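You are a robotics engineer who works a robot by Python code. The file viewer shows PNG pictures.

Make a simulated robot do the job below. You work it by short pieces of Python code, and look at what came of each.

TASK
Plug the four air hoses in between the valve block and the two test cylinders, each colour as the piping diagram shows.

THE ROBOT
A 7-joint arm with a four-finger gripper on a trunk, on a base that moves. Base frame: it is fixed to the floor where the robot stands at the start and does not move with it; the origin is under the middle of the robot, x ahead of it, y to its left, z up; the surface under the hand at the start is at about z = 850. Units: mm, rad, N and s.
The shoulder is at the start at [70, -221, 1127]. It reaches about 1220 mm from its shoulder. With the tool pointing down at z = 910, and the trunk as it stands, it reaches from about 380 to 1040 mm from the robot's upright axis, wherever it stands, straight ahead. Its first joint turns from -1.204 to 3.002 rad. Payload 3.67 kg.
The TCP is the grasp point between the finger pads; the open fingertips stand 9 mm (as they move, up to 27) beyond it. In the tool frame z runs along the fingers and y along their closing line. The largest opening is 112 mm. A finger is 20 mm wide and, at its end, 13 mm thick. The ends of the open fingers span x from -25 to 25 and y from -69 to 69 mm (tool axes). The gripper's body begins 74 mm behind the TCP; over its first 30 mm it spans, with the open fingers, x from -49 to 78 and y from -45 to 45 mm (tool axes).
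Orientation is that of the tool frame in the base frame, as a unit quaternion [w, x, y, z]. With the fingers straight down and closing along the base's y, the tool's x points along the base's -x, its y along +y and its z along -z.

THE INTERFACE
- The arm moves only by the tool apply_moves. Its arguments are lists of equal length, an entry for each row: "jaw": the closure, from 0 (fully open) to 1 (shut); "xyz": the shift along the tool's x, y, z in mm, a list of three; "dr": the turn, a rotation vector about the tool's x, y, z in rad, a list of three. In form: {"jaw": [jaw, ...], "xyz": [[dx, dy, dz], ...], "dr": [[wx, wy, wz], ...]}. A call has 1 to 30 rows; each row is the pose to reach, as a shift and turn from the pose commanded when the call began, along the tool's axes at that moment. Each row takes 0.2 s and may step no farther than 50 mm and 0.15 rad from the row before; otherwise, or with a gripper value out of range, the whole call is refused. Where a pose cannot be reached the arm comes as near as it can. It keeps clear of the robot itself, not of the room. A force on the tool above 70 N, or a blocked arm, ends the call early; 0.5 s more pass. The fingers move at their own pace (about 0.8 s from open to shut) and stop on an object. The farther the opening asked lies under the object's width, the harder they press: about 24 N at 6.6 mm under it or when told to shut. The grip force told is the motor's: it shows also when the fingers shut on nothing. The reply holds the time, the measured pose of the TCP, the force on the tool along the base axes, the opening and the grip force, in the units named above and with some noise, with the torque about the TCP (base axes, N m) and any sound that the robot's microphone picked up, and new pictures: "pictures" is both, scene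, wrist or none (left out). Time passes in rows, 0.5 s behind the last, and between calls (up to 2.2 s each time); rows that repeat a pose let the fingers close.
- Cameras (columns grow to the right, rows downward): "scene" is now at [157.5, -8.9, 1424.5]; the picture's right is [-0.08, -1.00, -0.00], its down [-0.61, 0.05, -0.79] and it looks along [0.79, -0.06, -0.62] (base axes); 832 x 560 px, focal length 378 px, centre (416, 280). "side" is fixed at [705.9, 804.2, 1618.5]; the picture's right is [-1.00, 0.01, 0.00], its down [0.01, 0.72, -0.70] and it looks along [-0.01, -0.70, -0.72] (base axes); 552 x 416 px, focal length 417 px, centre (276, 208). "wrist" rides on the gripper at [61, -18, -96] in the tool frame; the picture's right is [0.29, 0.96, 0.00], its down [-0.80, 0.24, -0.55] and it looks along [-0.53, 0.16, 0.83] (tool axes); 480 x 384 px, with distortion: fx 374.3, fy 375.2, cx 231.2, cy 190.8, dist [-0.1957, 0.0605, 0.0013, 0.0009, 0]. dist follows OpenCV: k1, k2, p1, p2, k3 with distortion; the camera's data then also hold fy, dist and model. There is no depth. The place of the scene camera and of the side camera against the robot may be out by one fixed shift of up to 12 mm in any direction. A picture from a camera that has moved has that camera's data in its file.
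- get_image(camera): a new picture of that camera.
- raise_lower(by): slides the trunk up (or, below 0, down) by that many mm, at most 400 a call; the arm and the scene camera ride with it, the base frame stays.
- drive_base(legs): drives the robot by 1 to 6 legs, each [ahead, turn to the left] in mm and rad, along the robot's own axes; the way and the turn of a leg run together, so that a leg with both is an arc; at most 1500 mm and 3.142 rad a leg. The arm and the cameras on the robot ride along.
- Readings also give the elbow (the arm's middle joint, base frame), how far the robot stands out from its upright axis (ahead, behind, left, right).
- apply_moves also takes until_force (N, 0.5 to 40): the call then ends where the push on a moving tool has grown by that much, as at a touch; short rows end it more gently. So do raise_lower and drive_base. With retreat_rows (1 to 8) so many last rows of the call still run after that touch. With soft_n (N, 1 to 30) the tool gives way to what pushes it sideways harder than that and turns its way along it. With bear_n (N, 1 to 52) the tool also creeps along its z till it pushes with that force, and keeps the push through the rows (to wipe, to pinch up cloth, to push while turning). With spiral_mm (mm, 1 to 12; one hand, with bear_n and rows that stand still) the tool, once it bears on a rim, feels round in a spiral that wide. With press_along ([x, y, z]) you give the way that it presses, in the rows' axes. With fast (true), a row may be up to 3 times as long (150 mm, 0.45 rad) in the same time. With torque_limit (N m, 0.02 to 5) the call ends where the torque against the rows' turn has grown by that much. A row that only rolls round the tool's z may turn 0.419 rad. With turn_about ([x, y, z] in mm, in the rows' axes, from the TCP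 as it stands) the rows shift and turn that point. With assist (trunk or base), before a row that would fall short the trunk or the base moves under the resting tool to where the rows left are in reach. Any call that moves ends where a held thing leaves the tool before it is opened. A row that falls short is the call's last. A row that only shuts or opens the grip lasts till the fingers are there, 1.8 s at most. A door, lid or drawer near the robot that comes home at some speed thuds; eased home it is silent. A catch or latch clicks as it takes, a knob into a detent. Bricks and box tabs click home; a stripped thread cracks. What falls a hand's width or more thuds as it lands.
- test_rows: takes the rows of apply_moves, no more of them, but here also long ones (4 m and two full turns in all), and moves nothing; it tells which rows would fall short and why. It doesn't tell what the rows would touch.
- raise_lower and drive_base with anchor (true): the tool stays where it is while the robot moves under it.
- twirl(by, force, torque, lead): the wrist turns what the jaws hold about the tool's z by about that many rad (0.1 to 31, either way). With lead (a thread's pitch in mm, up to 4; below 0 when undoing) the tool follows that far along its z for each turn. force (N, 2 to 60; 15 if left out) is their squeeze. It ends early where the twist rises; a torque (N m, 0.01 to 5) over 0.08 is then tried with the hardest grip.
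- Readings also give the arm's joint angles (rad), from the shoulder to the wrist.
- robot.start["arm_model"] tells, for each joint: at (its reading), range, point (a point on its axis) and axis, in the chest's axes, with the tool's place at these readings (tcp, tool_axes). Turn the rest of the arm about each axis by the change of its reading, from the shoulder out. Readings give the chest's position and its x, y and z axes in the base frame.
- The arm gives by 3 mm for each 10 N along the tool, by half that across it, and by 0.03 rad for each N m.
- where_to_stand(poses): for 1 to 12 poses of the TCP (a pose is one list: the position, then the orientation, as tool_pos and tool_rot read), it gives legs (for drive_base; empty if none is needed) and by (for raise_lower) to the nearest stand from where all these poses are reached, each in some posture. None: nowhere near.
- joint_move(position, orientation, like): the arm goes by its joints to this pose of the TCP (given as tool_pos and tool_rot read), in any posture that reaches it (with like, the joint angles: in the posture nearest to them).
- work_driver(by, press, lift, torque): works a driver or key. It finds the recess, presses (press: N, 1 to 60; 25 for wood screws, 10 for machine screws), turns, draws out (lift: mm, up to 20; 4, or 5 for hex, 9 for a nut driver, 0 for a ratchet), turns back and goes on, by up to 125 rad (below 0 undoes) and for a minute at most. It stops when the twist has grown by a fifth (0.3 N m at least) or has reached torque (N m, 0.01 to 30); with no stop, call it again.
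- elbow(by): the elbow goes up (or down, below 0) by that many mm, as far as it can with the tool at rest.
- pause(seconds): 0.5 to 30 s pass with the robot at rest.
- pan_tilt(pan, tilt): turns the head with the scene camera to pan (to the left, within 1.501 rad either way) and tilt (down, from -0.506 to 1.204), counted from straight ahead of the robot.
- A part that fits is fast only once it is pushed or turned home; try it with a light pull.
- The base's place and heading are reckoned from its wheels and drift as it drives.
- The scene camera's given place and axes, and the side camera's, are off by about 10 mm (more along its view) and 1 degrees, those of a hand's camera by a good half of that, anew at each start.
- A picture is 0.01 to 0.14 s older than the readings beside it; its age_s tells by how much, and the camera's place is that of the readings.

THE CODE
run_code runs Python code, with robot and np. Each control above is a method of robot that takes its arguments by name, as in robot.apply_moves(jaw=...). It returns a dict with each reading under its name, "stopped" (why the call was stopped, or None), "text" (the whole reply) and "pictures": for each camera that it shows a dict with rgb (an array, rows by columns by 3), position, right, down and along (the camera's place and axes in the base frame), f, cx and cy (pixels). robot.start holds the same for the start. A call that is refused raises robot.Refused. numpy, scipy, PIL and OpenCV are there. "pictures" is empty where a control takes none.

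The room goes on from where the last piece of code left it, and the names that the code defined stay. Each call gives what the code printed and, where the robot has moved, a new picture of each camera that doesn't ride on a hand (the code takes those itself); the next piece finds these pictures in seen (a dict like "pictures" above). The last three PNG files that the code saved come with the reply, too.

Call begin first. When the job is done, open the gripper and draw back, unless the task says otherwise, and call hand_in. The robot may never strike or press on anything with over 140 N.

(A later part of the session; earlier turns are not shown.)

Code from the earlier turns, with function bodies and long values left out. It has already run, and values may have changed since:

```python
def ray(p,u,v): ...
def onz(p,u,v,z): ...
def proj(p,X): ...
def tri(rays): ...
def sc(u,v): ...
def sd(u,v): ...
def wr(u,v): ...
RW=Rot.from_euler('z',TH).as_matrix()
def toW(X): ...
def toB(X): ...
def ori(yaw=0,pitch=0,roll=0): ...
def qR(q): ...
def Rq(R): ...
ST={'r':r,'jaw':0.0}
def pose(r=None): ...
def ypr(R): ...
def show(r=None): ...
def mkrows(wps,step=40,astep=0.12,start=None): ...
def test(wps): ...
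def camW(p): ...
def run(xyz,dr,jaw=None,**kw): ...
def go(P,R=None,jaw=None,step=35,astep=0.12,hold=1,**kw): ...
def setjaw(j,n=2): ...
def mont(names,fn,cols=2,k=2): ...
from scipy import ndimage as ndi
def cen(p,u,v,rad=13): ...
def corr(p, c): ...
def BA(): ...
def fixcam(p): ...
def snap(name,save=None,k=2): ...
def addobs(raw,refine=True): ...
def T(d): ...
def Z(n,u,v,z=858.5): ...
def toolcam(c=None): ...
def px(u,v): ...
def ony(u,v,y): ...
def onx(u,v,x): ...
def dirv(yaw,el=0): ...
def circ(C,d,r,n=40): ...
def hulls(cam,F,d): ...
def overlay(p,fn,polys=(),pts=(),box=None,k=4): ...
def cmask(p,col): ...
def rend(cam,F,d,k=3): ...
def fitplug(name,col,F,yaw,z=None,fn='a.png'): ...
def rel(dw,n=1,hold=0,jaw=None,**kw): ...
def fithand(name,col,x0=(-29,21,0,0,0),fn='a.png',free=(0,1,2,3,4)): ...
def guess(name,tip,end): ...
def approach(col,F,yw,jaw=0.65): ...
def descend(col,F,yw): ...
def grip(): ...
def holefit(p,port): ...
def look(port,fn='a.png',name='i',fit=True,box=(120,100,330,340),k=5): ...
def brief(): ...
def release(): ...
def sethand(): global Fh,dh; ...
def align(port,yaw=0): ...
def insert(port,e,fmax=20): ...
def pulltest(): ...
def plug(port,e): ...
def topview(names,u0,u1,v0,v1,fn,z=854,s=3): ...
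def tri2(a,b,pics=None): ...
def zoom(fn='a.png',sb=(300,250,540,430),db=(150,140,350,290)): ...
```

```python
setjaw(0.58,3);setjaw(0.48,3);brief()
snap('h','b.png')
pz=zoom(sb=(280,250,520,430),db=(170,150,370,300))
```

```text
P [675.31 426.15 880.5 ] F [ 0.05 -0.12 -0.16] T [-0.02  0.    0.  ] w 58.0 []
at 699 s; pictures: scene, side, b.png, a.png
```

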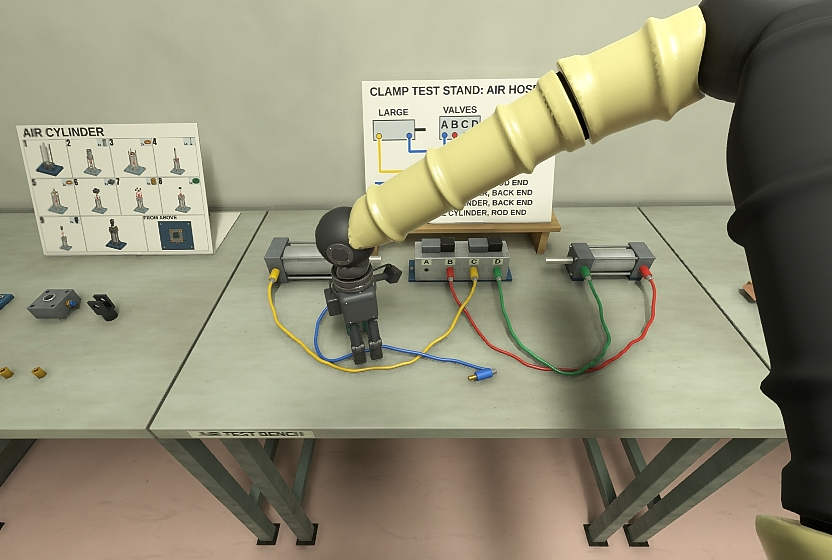

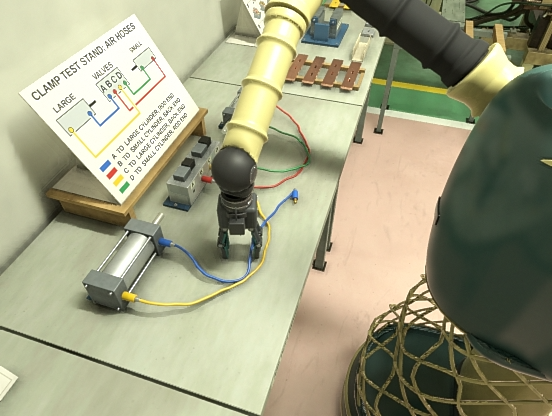

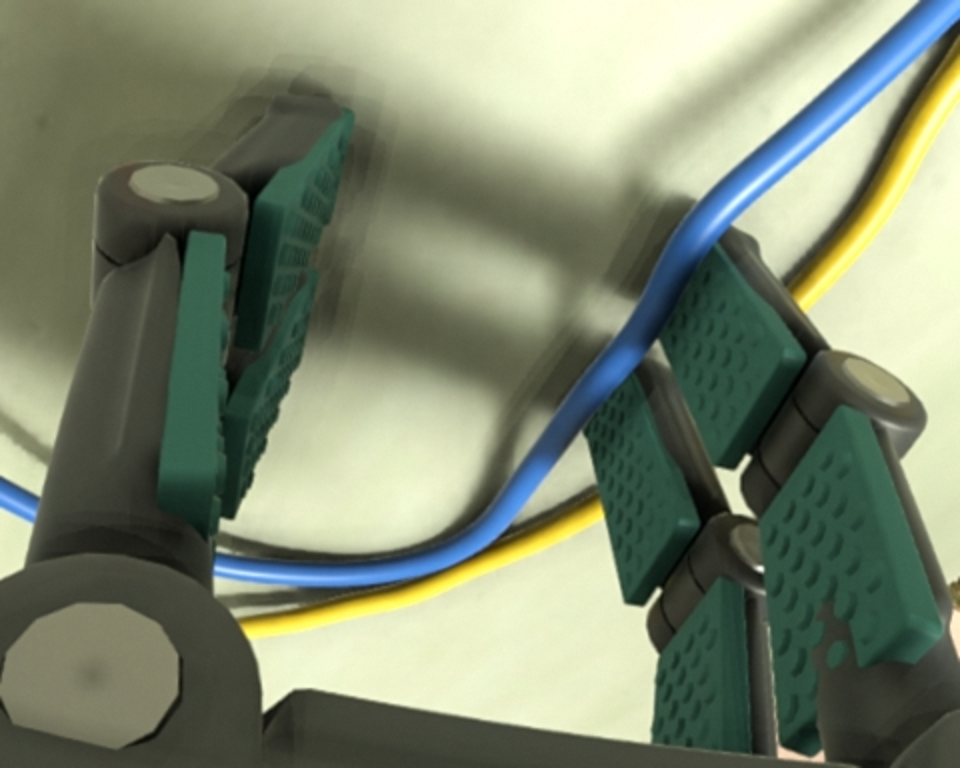

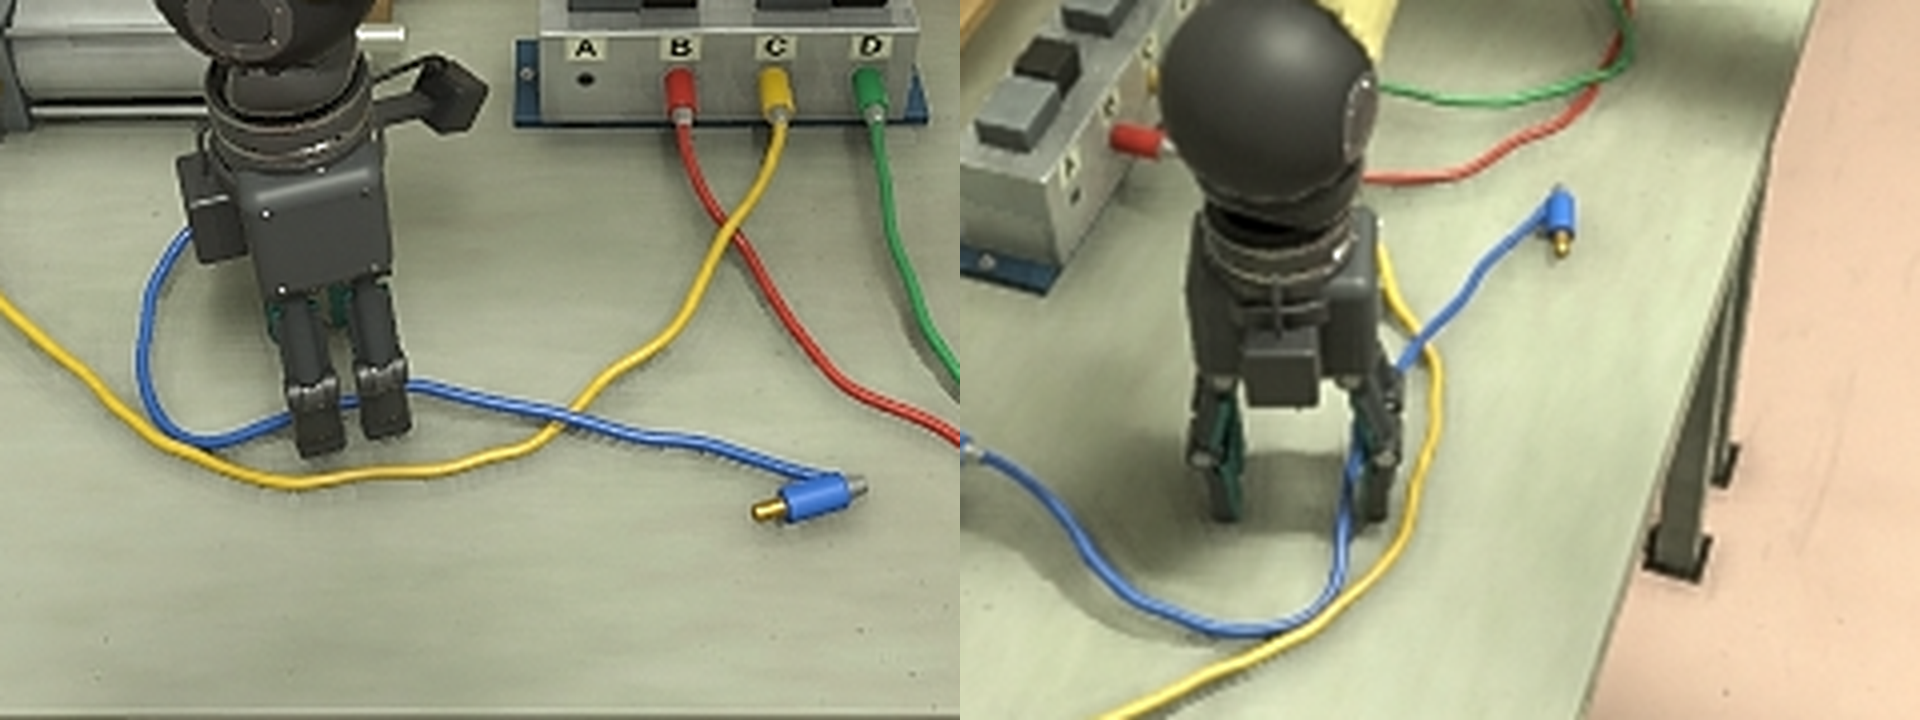

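```python
def blueplug():
    p=robot.get_image(camera='scene')['pictures']['scene'];m,_=cmask(p,'blue');m[:335]=0;m[:,:400]=0;m[:,640:]=0
    m=ndi.binary_opening(m,np.ones((5,5)))
    if m.sum()==0: return None
    y,x=ndi.center_of_mass(m);return onz(camW(p),x,y,858)+[10,0,0]
print(blueplug())
rel((0,0,4),n=2)
for i in range(3):
    rel((-10,-2,0),n=4,hold=2);b=blueplug();print(pose()[0],b)
    if b is None or b[0]<560: break
snap('h','b.png')
pz=zoom(sb=(280,250,520,430),db=(170,150,370,300))
```

```text
[609.97 209.69 858.  ]
[666.57 424.27 884.6 ] [602.39 207.09 858.  ]
[657.5  421.75 885.  ] [597.61 203.56 858.  ]
[646.36 419.82 883.1 ] [593.71 199.55 858.  ]
at 705 s; pictures: scene, side, b.png, a.png
```

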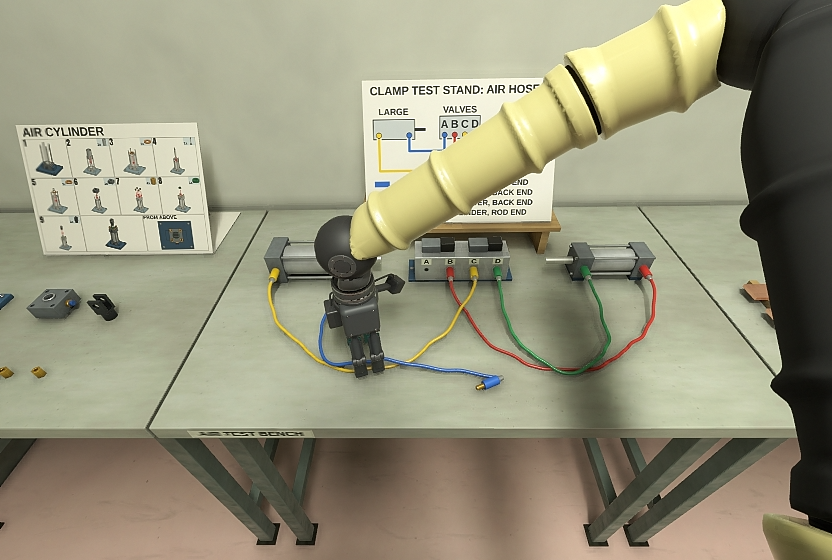

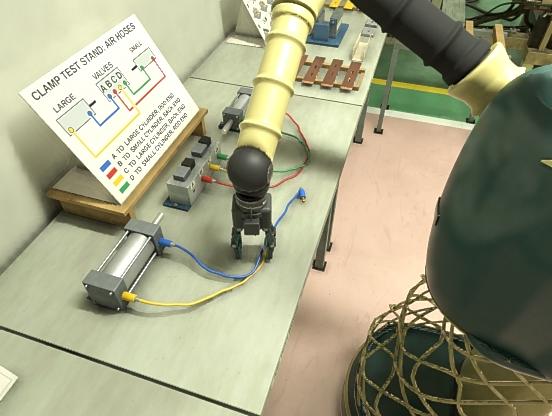

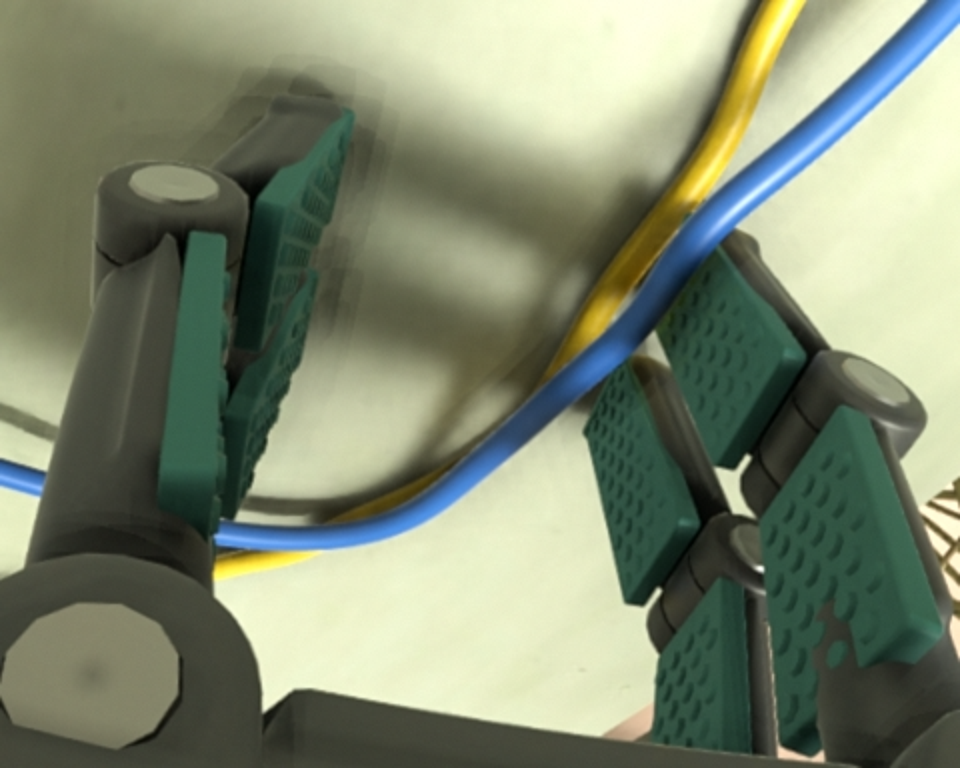

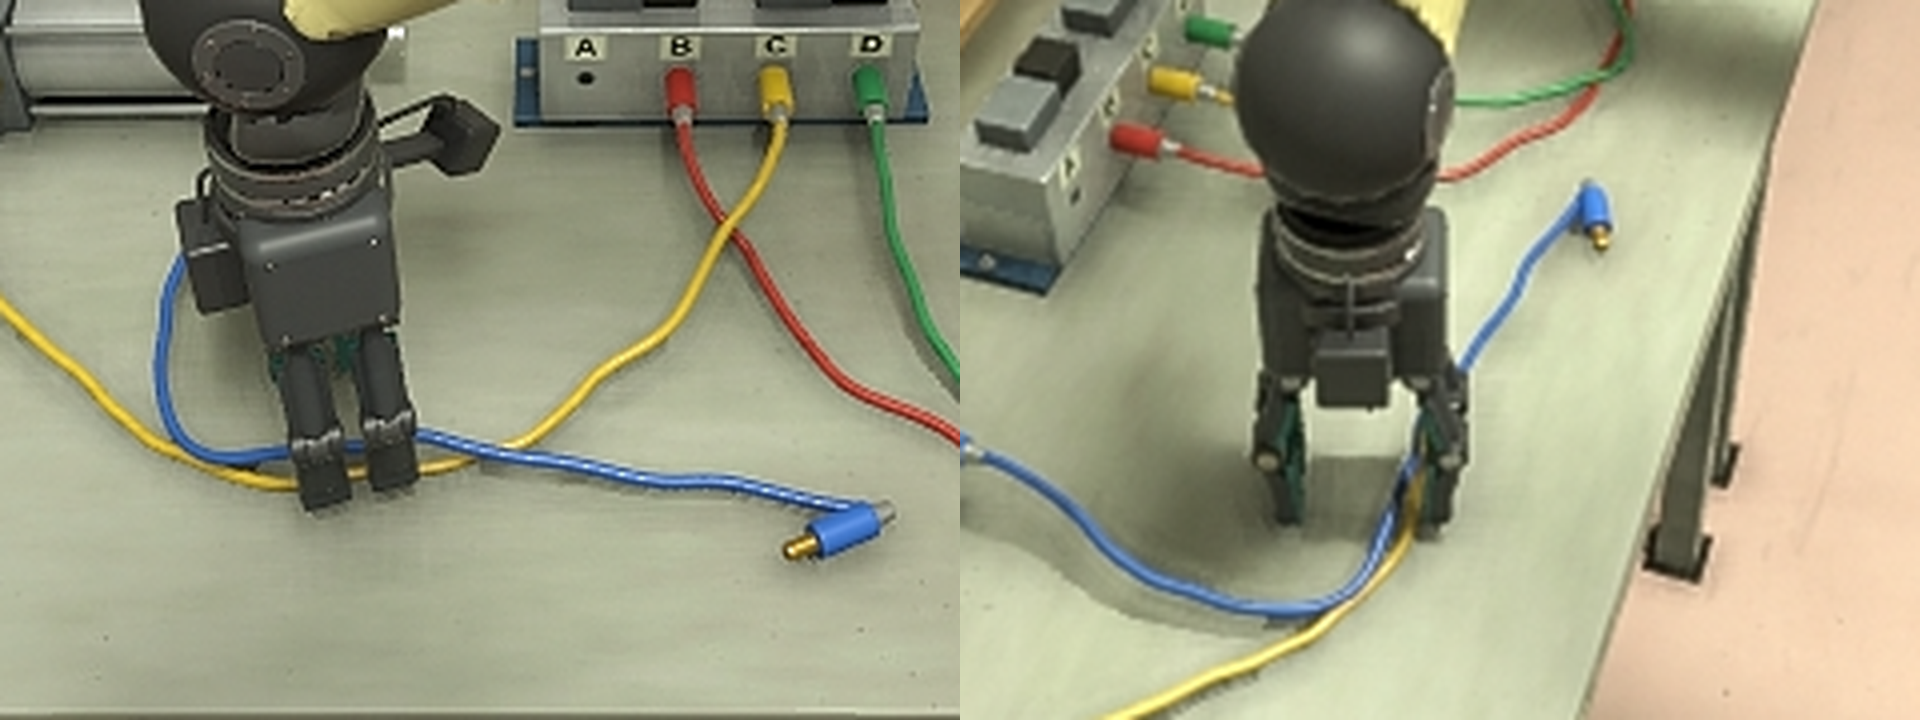

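```python
rel((-9,-2,0),n=4);rel((0,0,-5),n=3,until_force=2.5)
for i in range(3):
    rel((-8,-2,0),n=4,hold=2);b=blueplug();print(pose()[0],b)
    if b is None or b[0]<560: break
snap('h','b.png')
pz=zoom(sb=(280,250,520,430),db=(170,150,370,300))
```

```text
[629.   416.29 878.7 ] [586.42 192.72 858.  ]
[621.04 414.56 879.9 ] [585.46 190.78 858.  ]
[612.49 412.1  878.8 ] [585.99 190.44 858.  ]
at 712 s; pictures: scene, side, b.png, a.png
```

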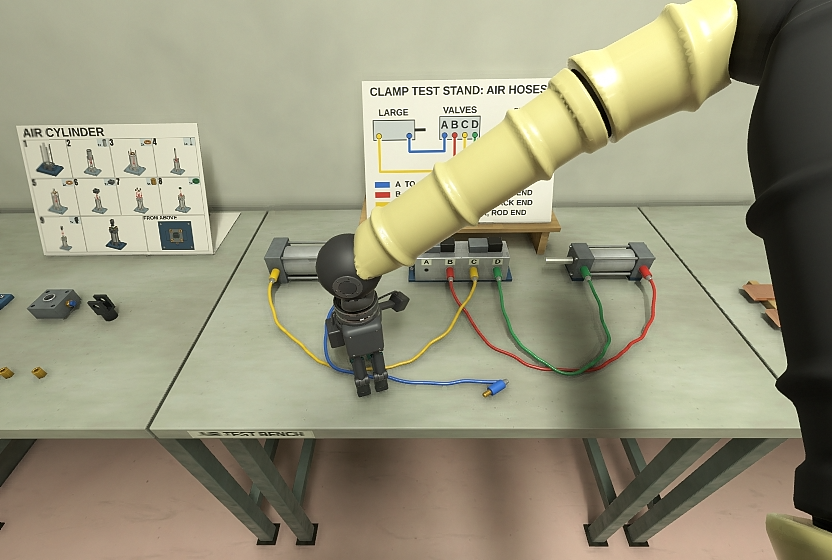

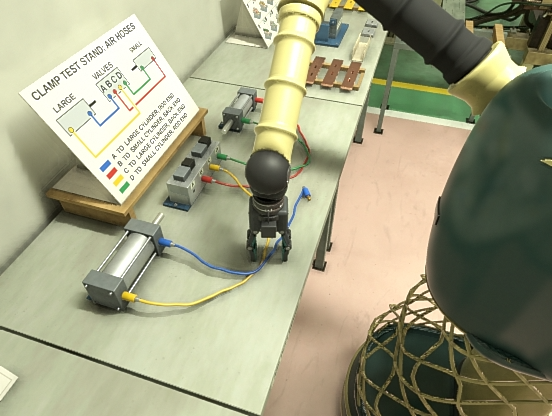

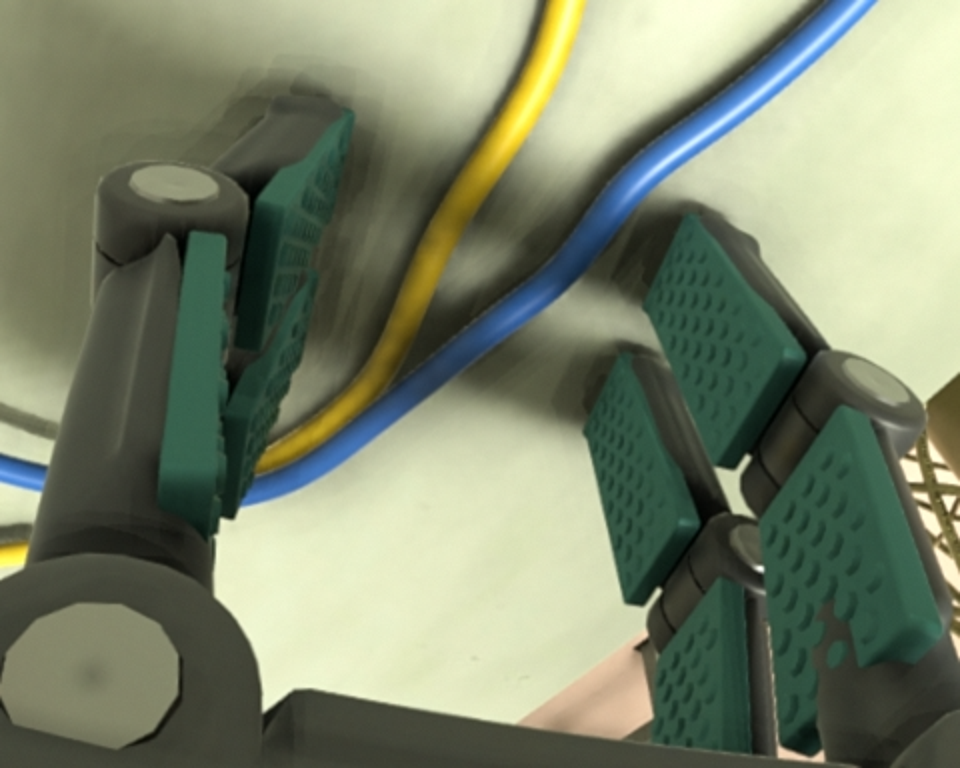

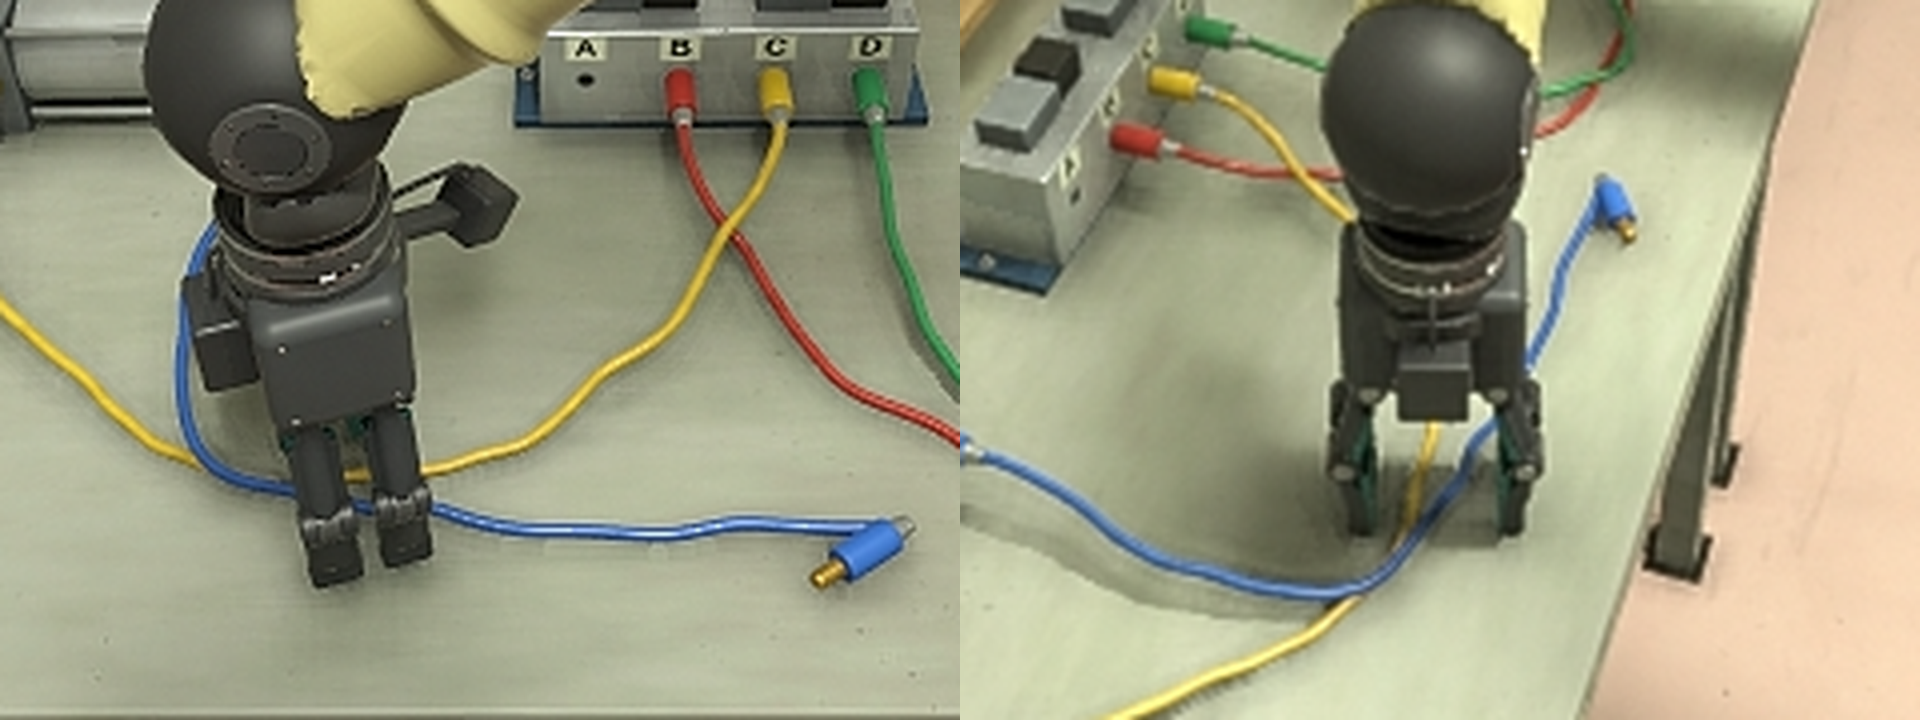

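```python
rel((0,0,90),n=8,hold=1)
go((600,330,985),ori(0,0),jaw=0.3)
go((595,270,965),ori(-90,0));show();snap('h')
topview(['h'],500,720,100,340,'a.png',s=4,z=856)
```

```text
t 720.7 P [596.12 270.56 965.1 ] ypr [-89.86  -0.23  -0.12] F [0.95 0.31 0.3 ] T [ 0.02  0.02 -0.04] w 78.1 ff 0.0 q [2.735, 0.009, 0.415, 2.297, -0.353, -0.499, 2.264] stop None
   >> ["joints allow a turn about the tool's z of: [1.396, -6.109]"]
at 721 s; pictures: scene, side, a.png
```

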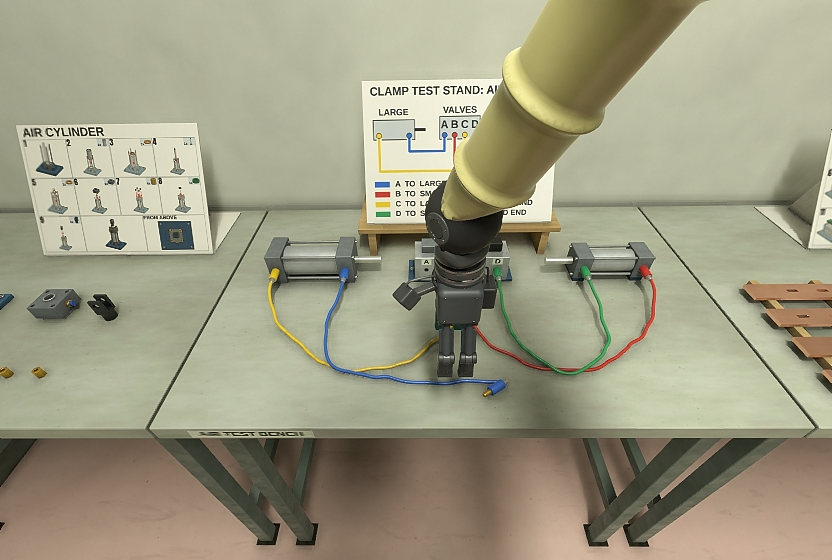

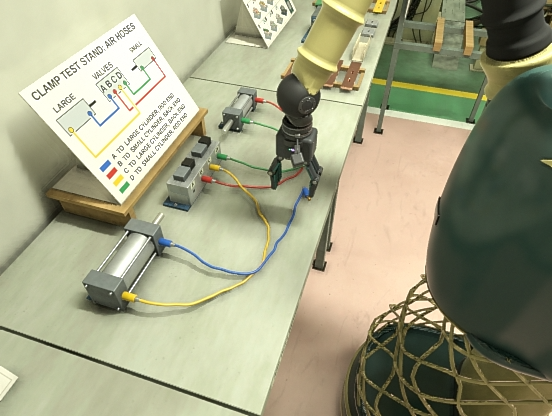

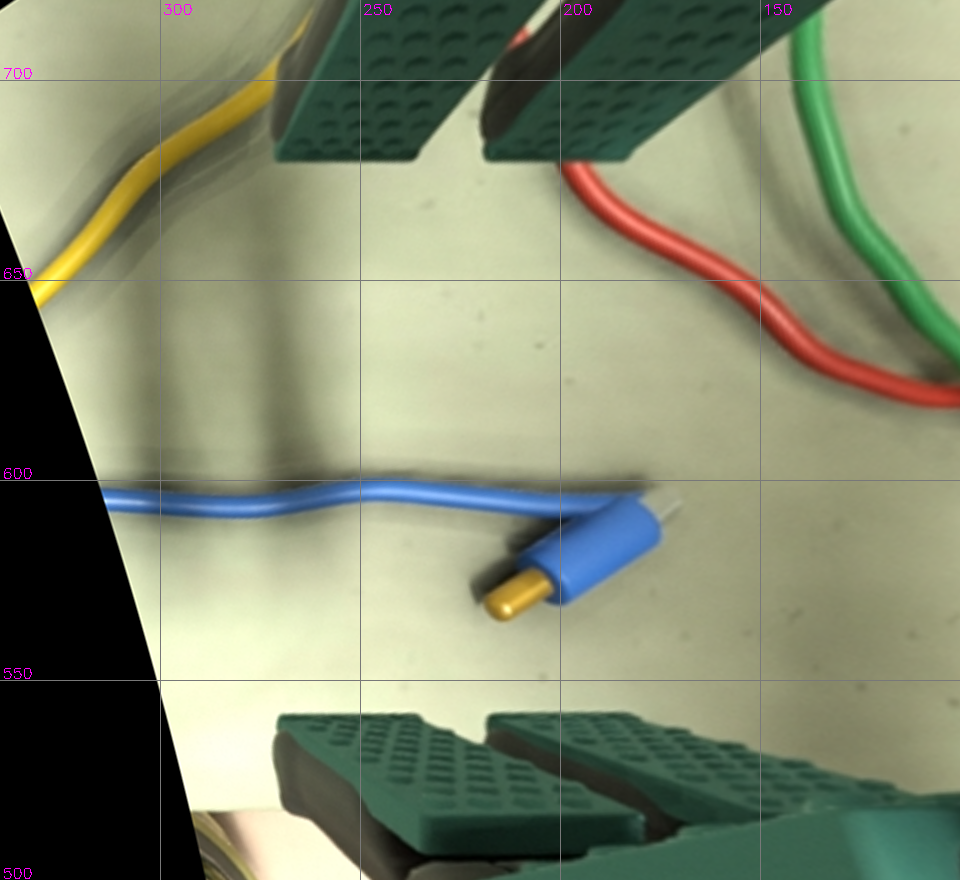

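```python
go((595.5,257,895),ori(-88,0),jaw=0.78,step=15)
rel((0,0,-8),n=2)
rel((0,0,-12),n=12,until_force=3);show()
rel((0,0,0.5),n=1)
setjaw(0.975,4);show();snap('g')
if pose()[0][2]<880.5 and 2.5<ST['r']['gripper_width']<9:
    go((605,252,965),ori(-88,0),step=6,until_force=3);brief()
    ST['r']=robot.pause(seconds=3)
    snap('g1');mont(['g','g1'],'b.png')
    pz=zoom(sb=(360,260,600,440),db=(200,110,400,260))
```

```text
t 726.4 P [596.06 255.82 877.8 ] ypr [-88.14   0.09  -0.07] F [-1.26  0.33  0.4 ] T [ 0.05 -0.05 -0.04] w 24.9 ff 0.1 q [2.585, -0.077, 0.337, 2.314, -0.393, -0.298, 2.241] stop stopped in row 12: the force on the tool changed by as much as was asked; the commanded pose now lies on the row's line, as far along as the tool got
   >> ["joints allow a turn about the tool's z of: [1.396, -6.109]", "stopped in row 12: the force on the tool changed by as much as was asked; the commanded pose now lies on the row's line, as far along as the tool got"]
t 728.3 P [593.95 255.87 879.  ] ypr [-87.89   0.5   -0.09] F [-0.85  0.35  0.4 ] T [ 0.03 -0.    0.  ] w 5.9 ff 11.8 q [2.588, -0.08, 0.337, 2.314, -0.391, -0.304, 2.241] stop None
   >> ['mean force: [-0.19, 0.1, 0.92]', "joints allow a turn about the tool's z of: [1.396, -6.109]"]
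P [605.43 252.87 964.6 ] F [-0.83 -1.01 -0.6 ] T [ 0.   -0.01  0.02] w 5.6 []
at 739 s; pictures: scene, side, b.png, a.png
```

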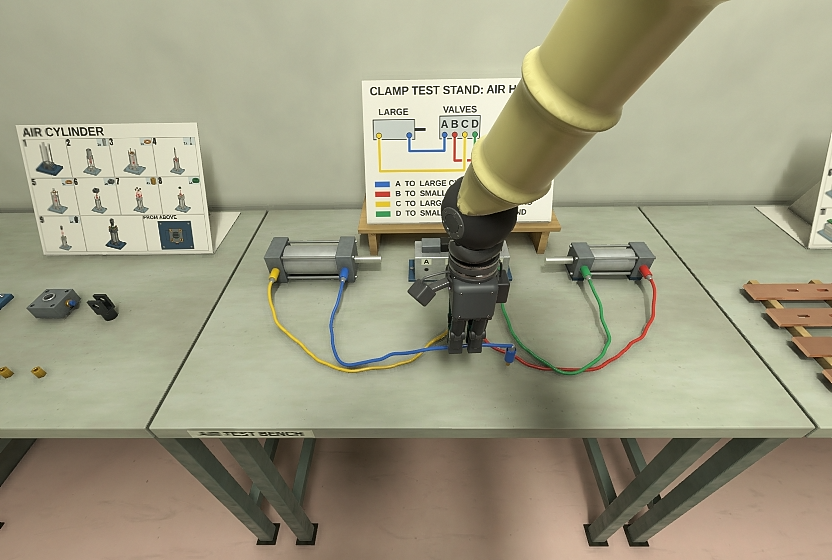

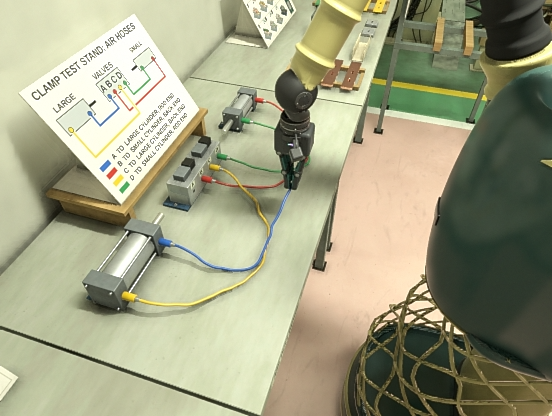

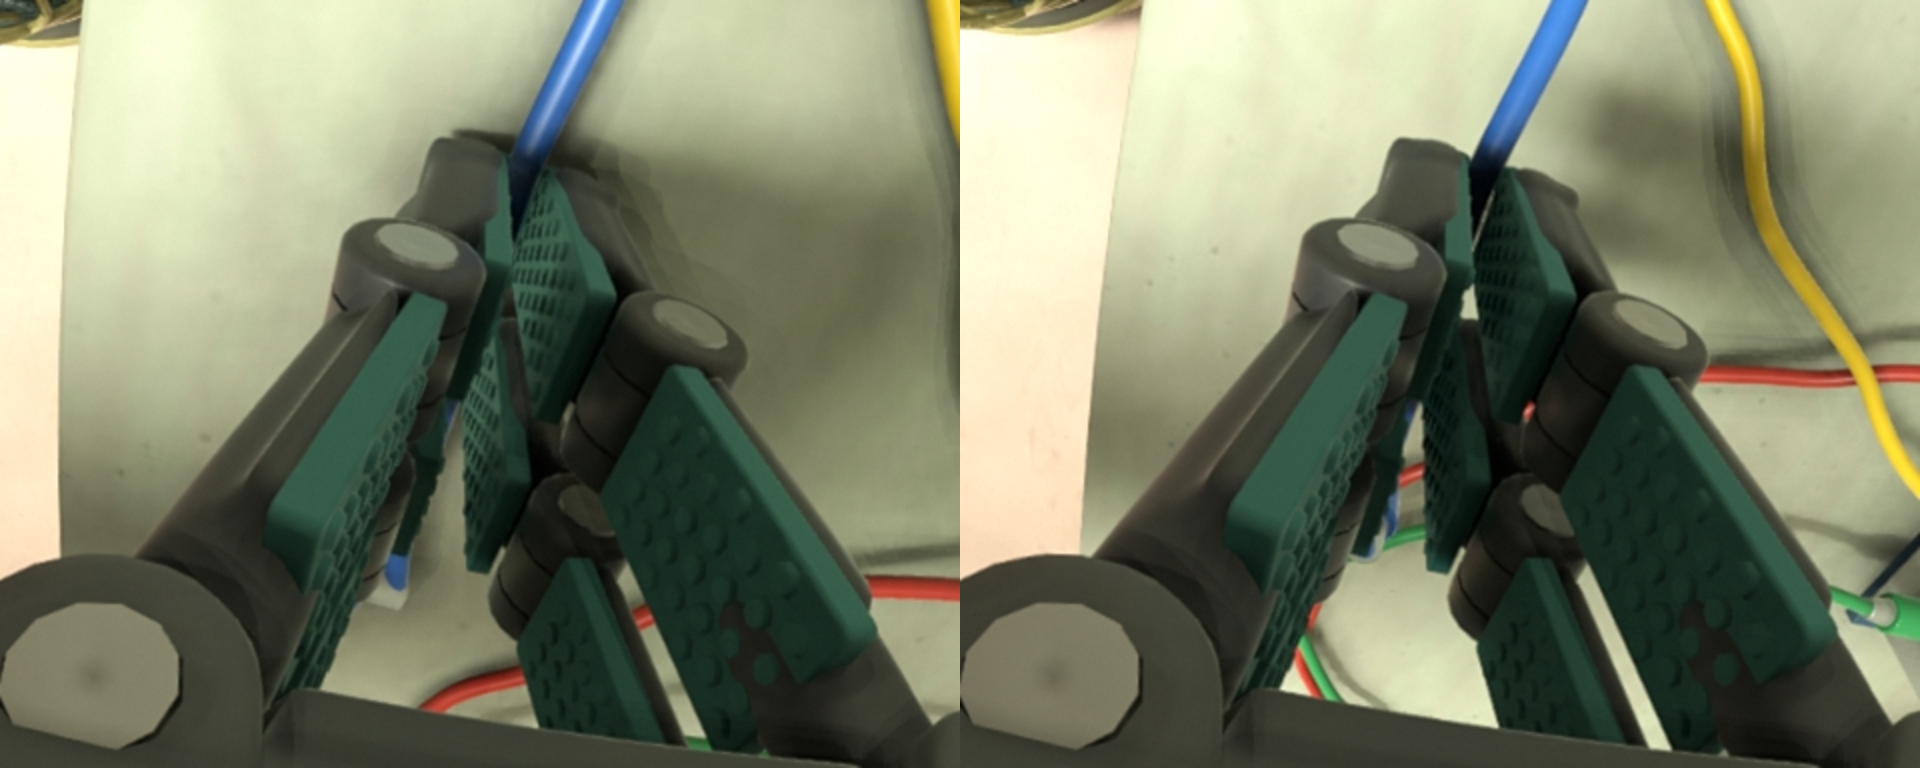

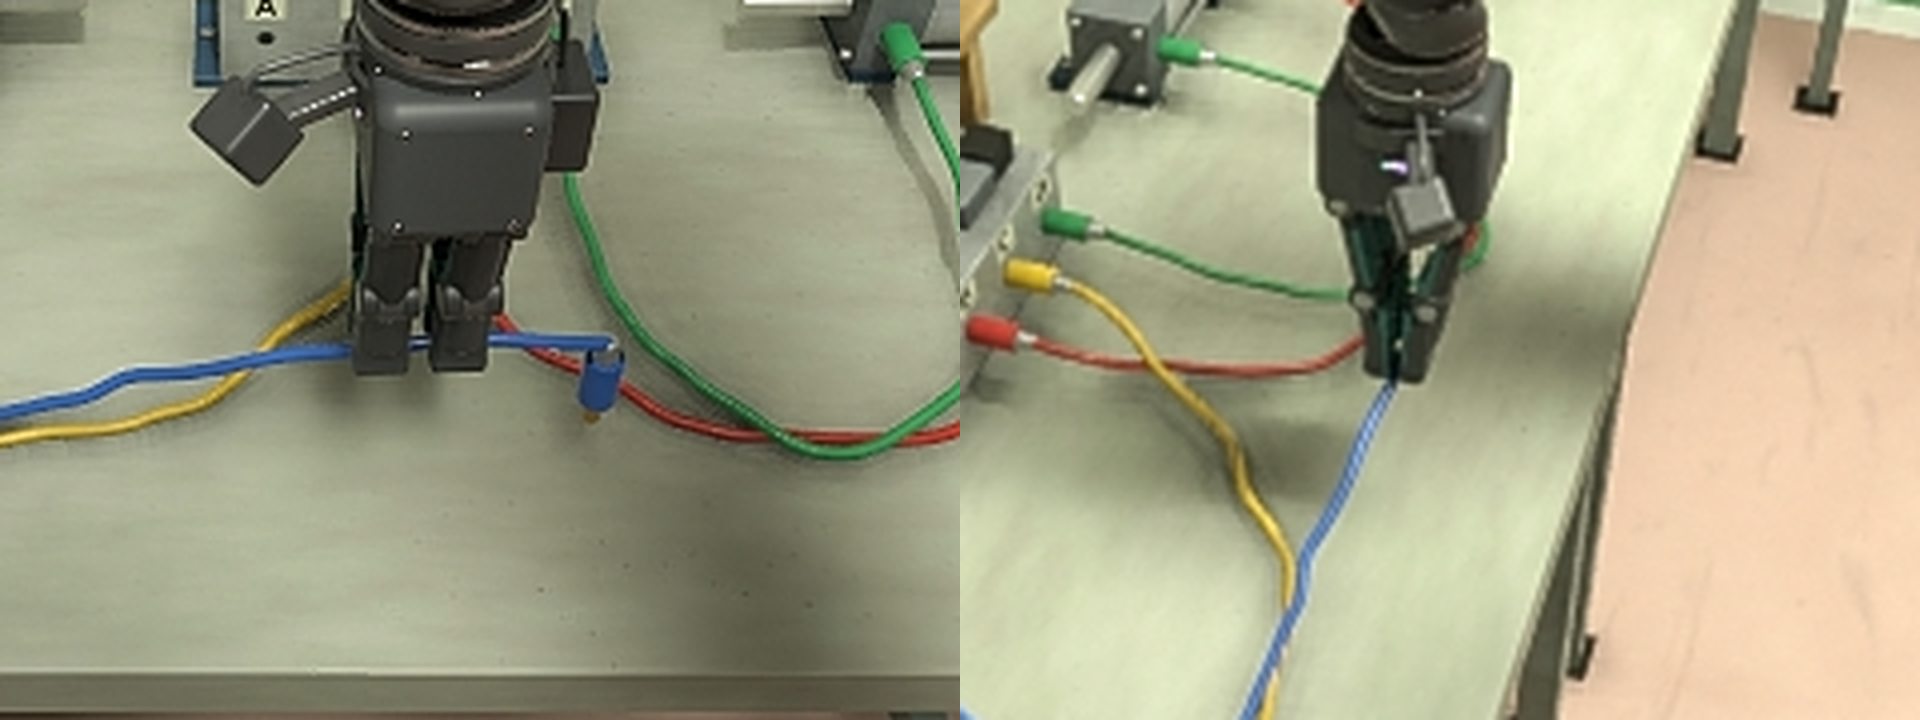

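```python
go((594,212,945),ori(-88,0),step=5,until_force=3)
robot.pause(seconds=2)
wp=[((594,216,930),ori(-88)),((594,234,920),ori(-88)),((594,252,906),ori(-88)),((594,264,892),ori(-88)),((594,272,882),ori(-88))]
xyz,dr=mkrows(wp,step=4);run(xyz+[xyz[-1]],dr+[dr[-1]],until_force=3);brief()
pz=zoom(sb=(360,280,600,460),db=(200,130,400,280))
```

```text
P [595.54 272.68 881.5 ] F [0.41 0.03 0.1 ] T [-0.03  0.01  0.01] w 5.4 []
at 753 s; pictures: scene, side, a.png
```

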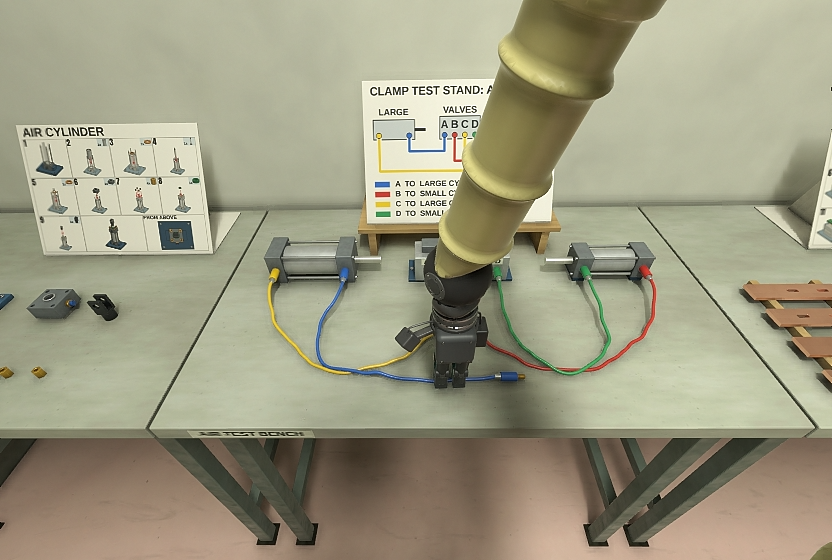

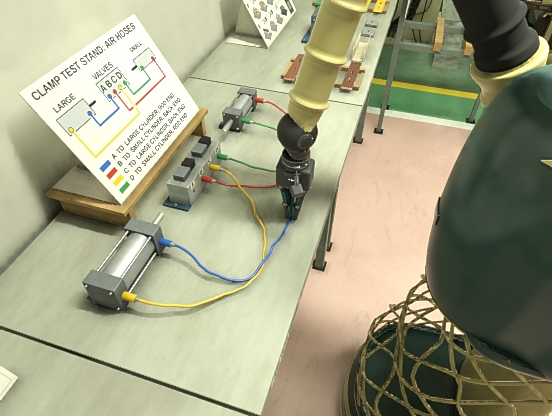

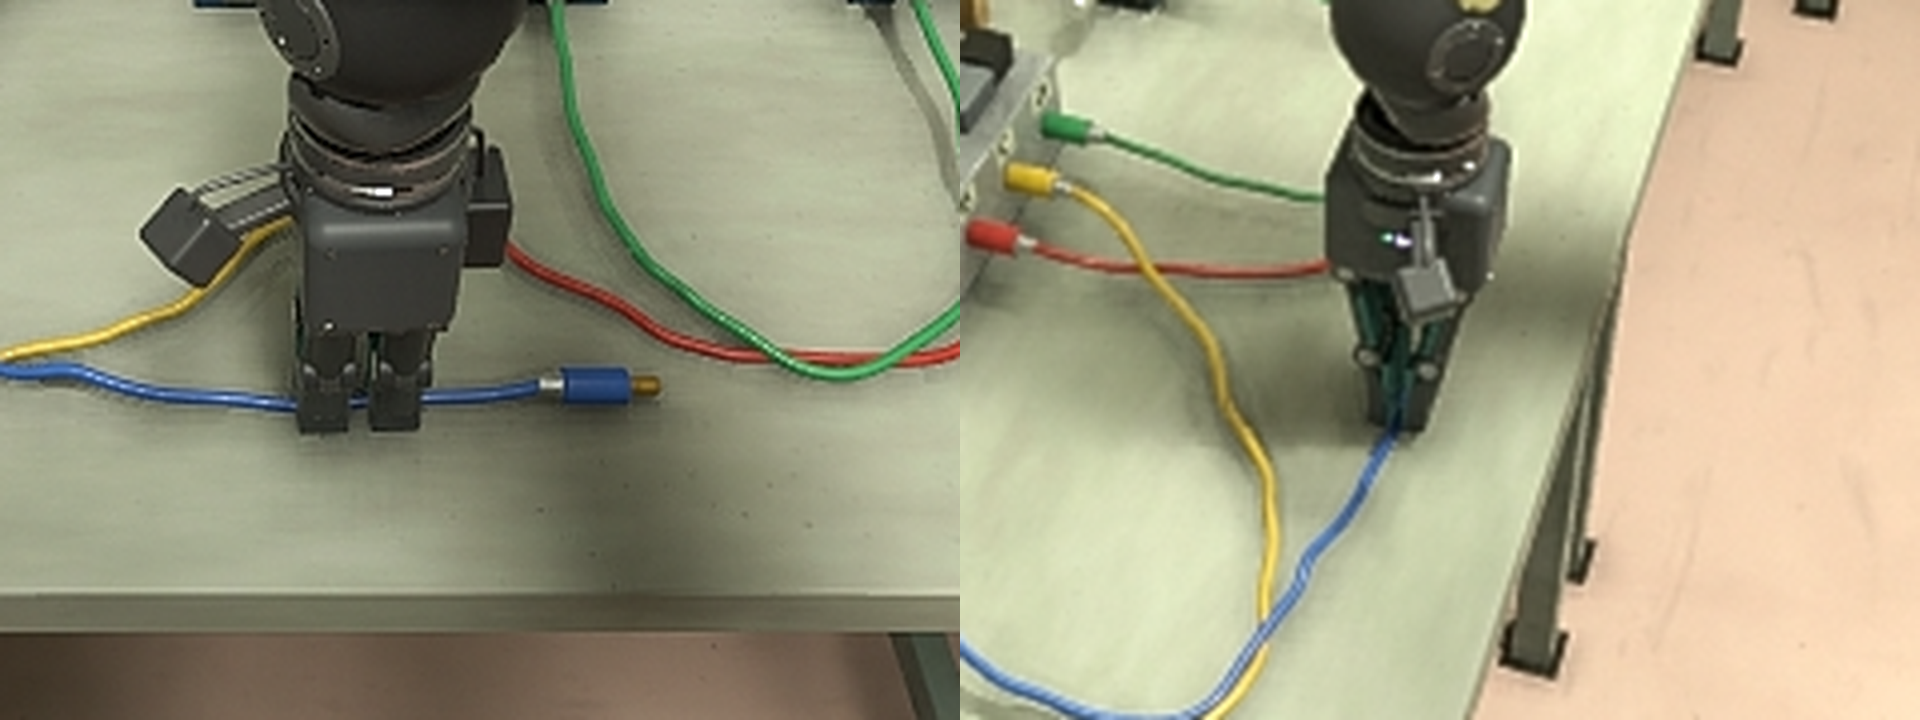

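```python
rel((0,0,-3),n=3,until_force=3)
setjaw(0.88,3);setjaw(0.7,3);print(blueplug())
rel((0,0,55),n=6)
go((605,205,945),ori(-88,0),jaw=0.6,step=15);show();snap('h','a.png');print(blueplug())
```

```text
[577.88 165.06 858.  ]
t 759.9 P [604.84 205.06 945.2 ] ypr [-87.89   0.09  -0.07] F [-0.45 -0.57 -0.3 ] T [-0.01 -0.   -0.02] w 44.8 ff 0.0 q [2.709, 0.065, 0.288, 2.321, -0.414, -0.454, 2.15] stop None
   >> ["joints allow a turn about the tool's z of: [1.571, -5.934]"]
None
at 762 s; pictures: scene, side, a.png
```

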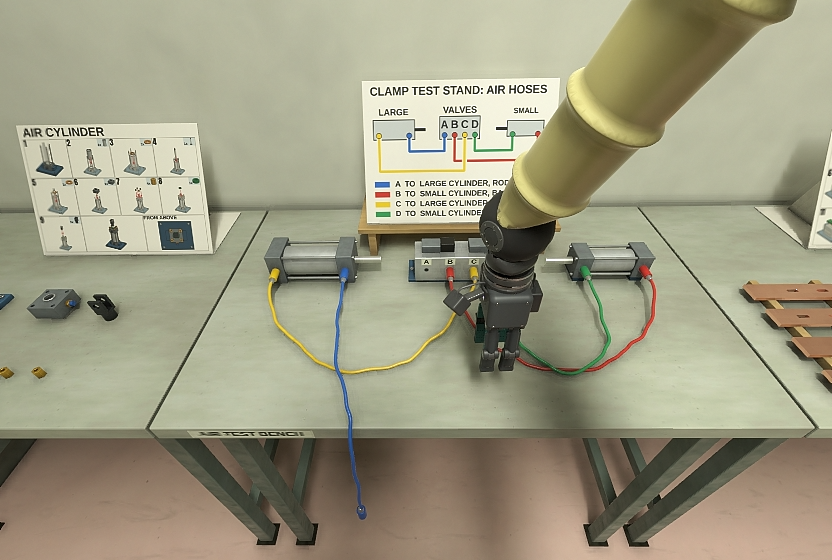

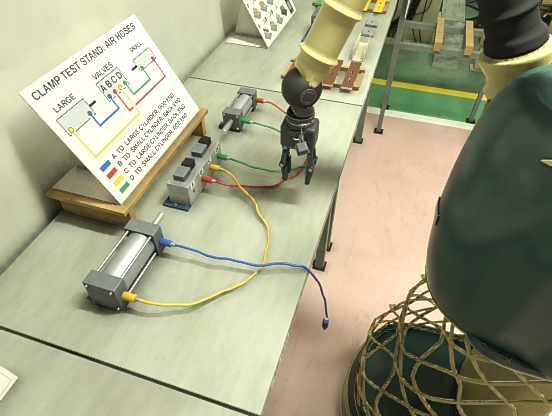

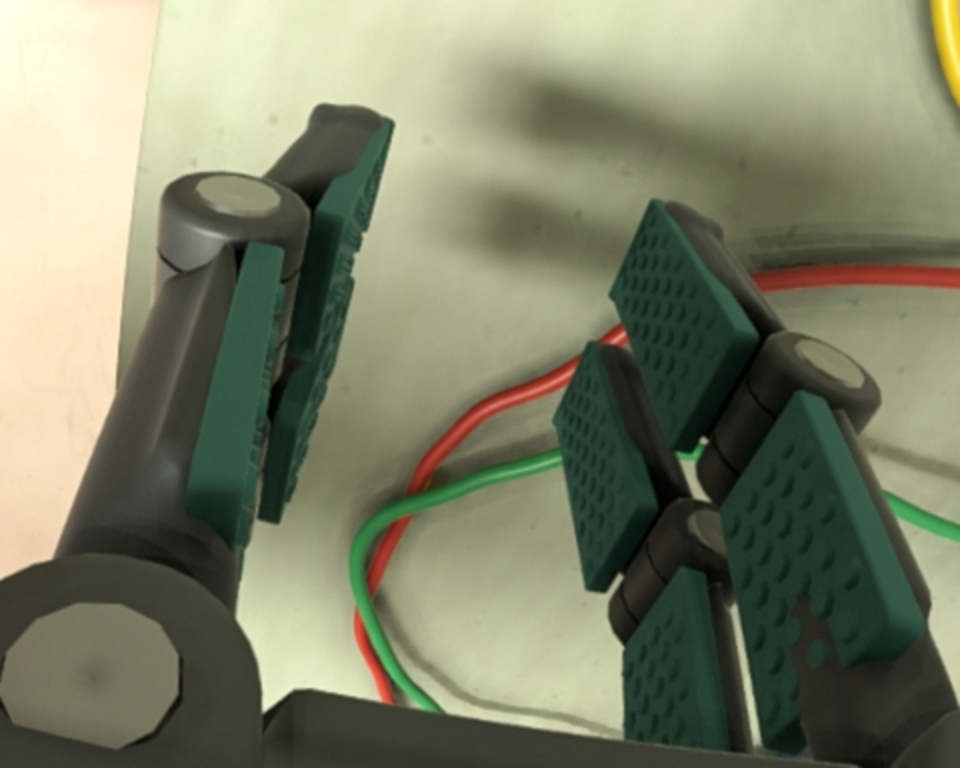

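```python
go((600,330,985),ori(0,0),jaw=0.5)
go((525,432,965),ori(0,0));show();snap('h')
topview(['h'],470,720,340,540,'a.png',z=864)
```

```text
t 770.3 P [524.47 430.35 964.1 ] ypr [ 0.46 -0.28  0.31] F [ 0.63 -0.32 -0.2 ] T [ 0.    0.02 -0.01] w 55.5 ff 0.1 q [2.562, 0.016, 0.869, 2.246, -0.761, -0.654, 1.415] stop None
   >> ["joints allow a turn about the tool's z of: [1.92, -4.887]"]
at 772 s; pictures: scene, side, a.png
```

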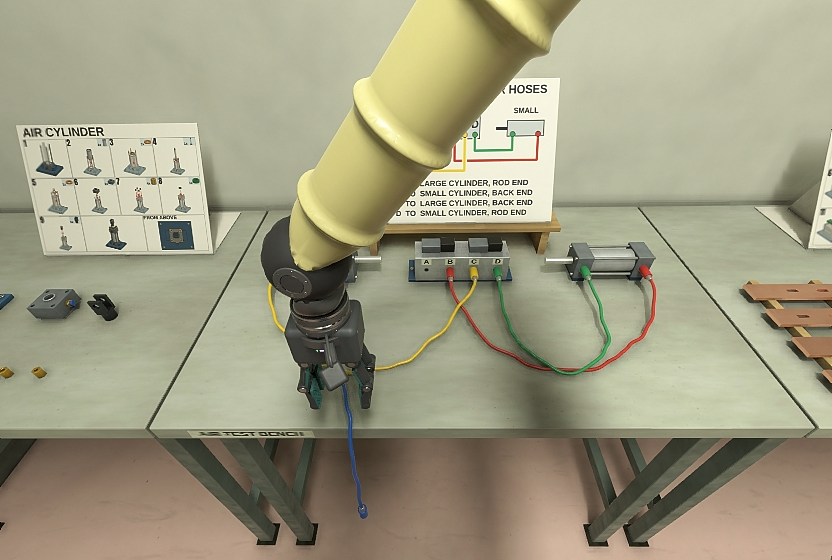

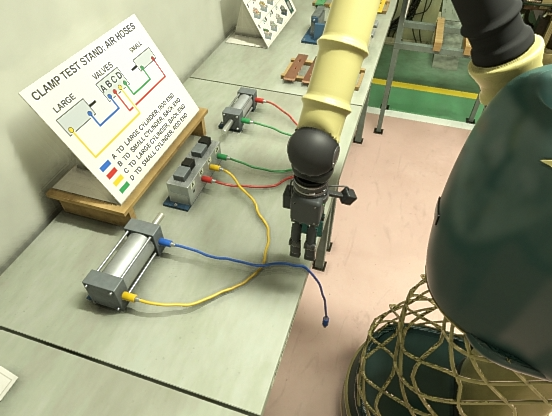

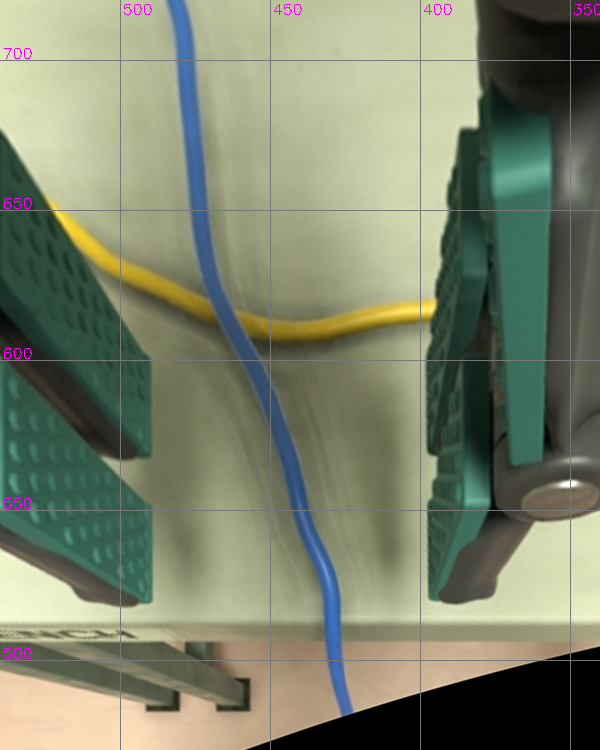

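```python
go((560,430,1120),ori(0,0));show()
q=list(ST['r']['joint angles']);like=q[:4]+[q[4]+np.pi,-q[5],q[6]-np.pi+2.9]
try:
    r=robot.joint_move(position=toB((560,430,1120)).tolist(),orientation=Rq(RW@ori(-168,0)),like=like);ST['r']=r;show()
    print(test([((505,430,877),ori(-172)),((565,435,935),ori(-170)),((630,420,1010),ori(-150,25)),((660,350,1030),ori(-110,50)),((600,440,900),ori(-95,0)),((590,465,879),ori(-92,0)),((595,250,879),ori(-100,0)),((700,280,950),ori(-50,0)),((785,308,909),ori(0,0)),((822,308,909),ori(0,0))]))
except robot.Refused as ex: print('refused',ex)
```

```text
t 773.2 P [ 559.48  430.35 1120.9 ] ypr [-0.23  0.24 -0.08] F [-0.35 -0.85  0.2 ] T [-0.01  0.02 -0.01] w 55.5 ff 0.1 q [2.653, 0.19, 0.991, 2.091, -0.614, -1.011, 1.269] stop None
   >> ["joints allow a turn about the tool's z of: [2.269, -4.887]"]
t 779.5 P [ 560.17  429.83 1121.6 ] ypr [-167.89   -0.01    0.11] F [-0.41  0.29 -0.5 ] T [-0.03  0.01  0.02] w 55.5 ff 0.1 q [2.641, 0.197, 0.998, 2.091, 2.519, 1.016, 1.066] stop None
every row is in reach
at 780 s; pictures: scene, side
```

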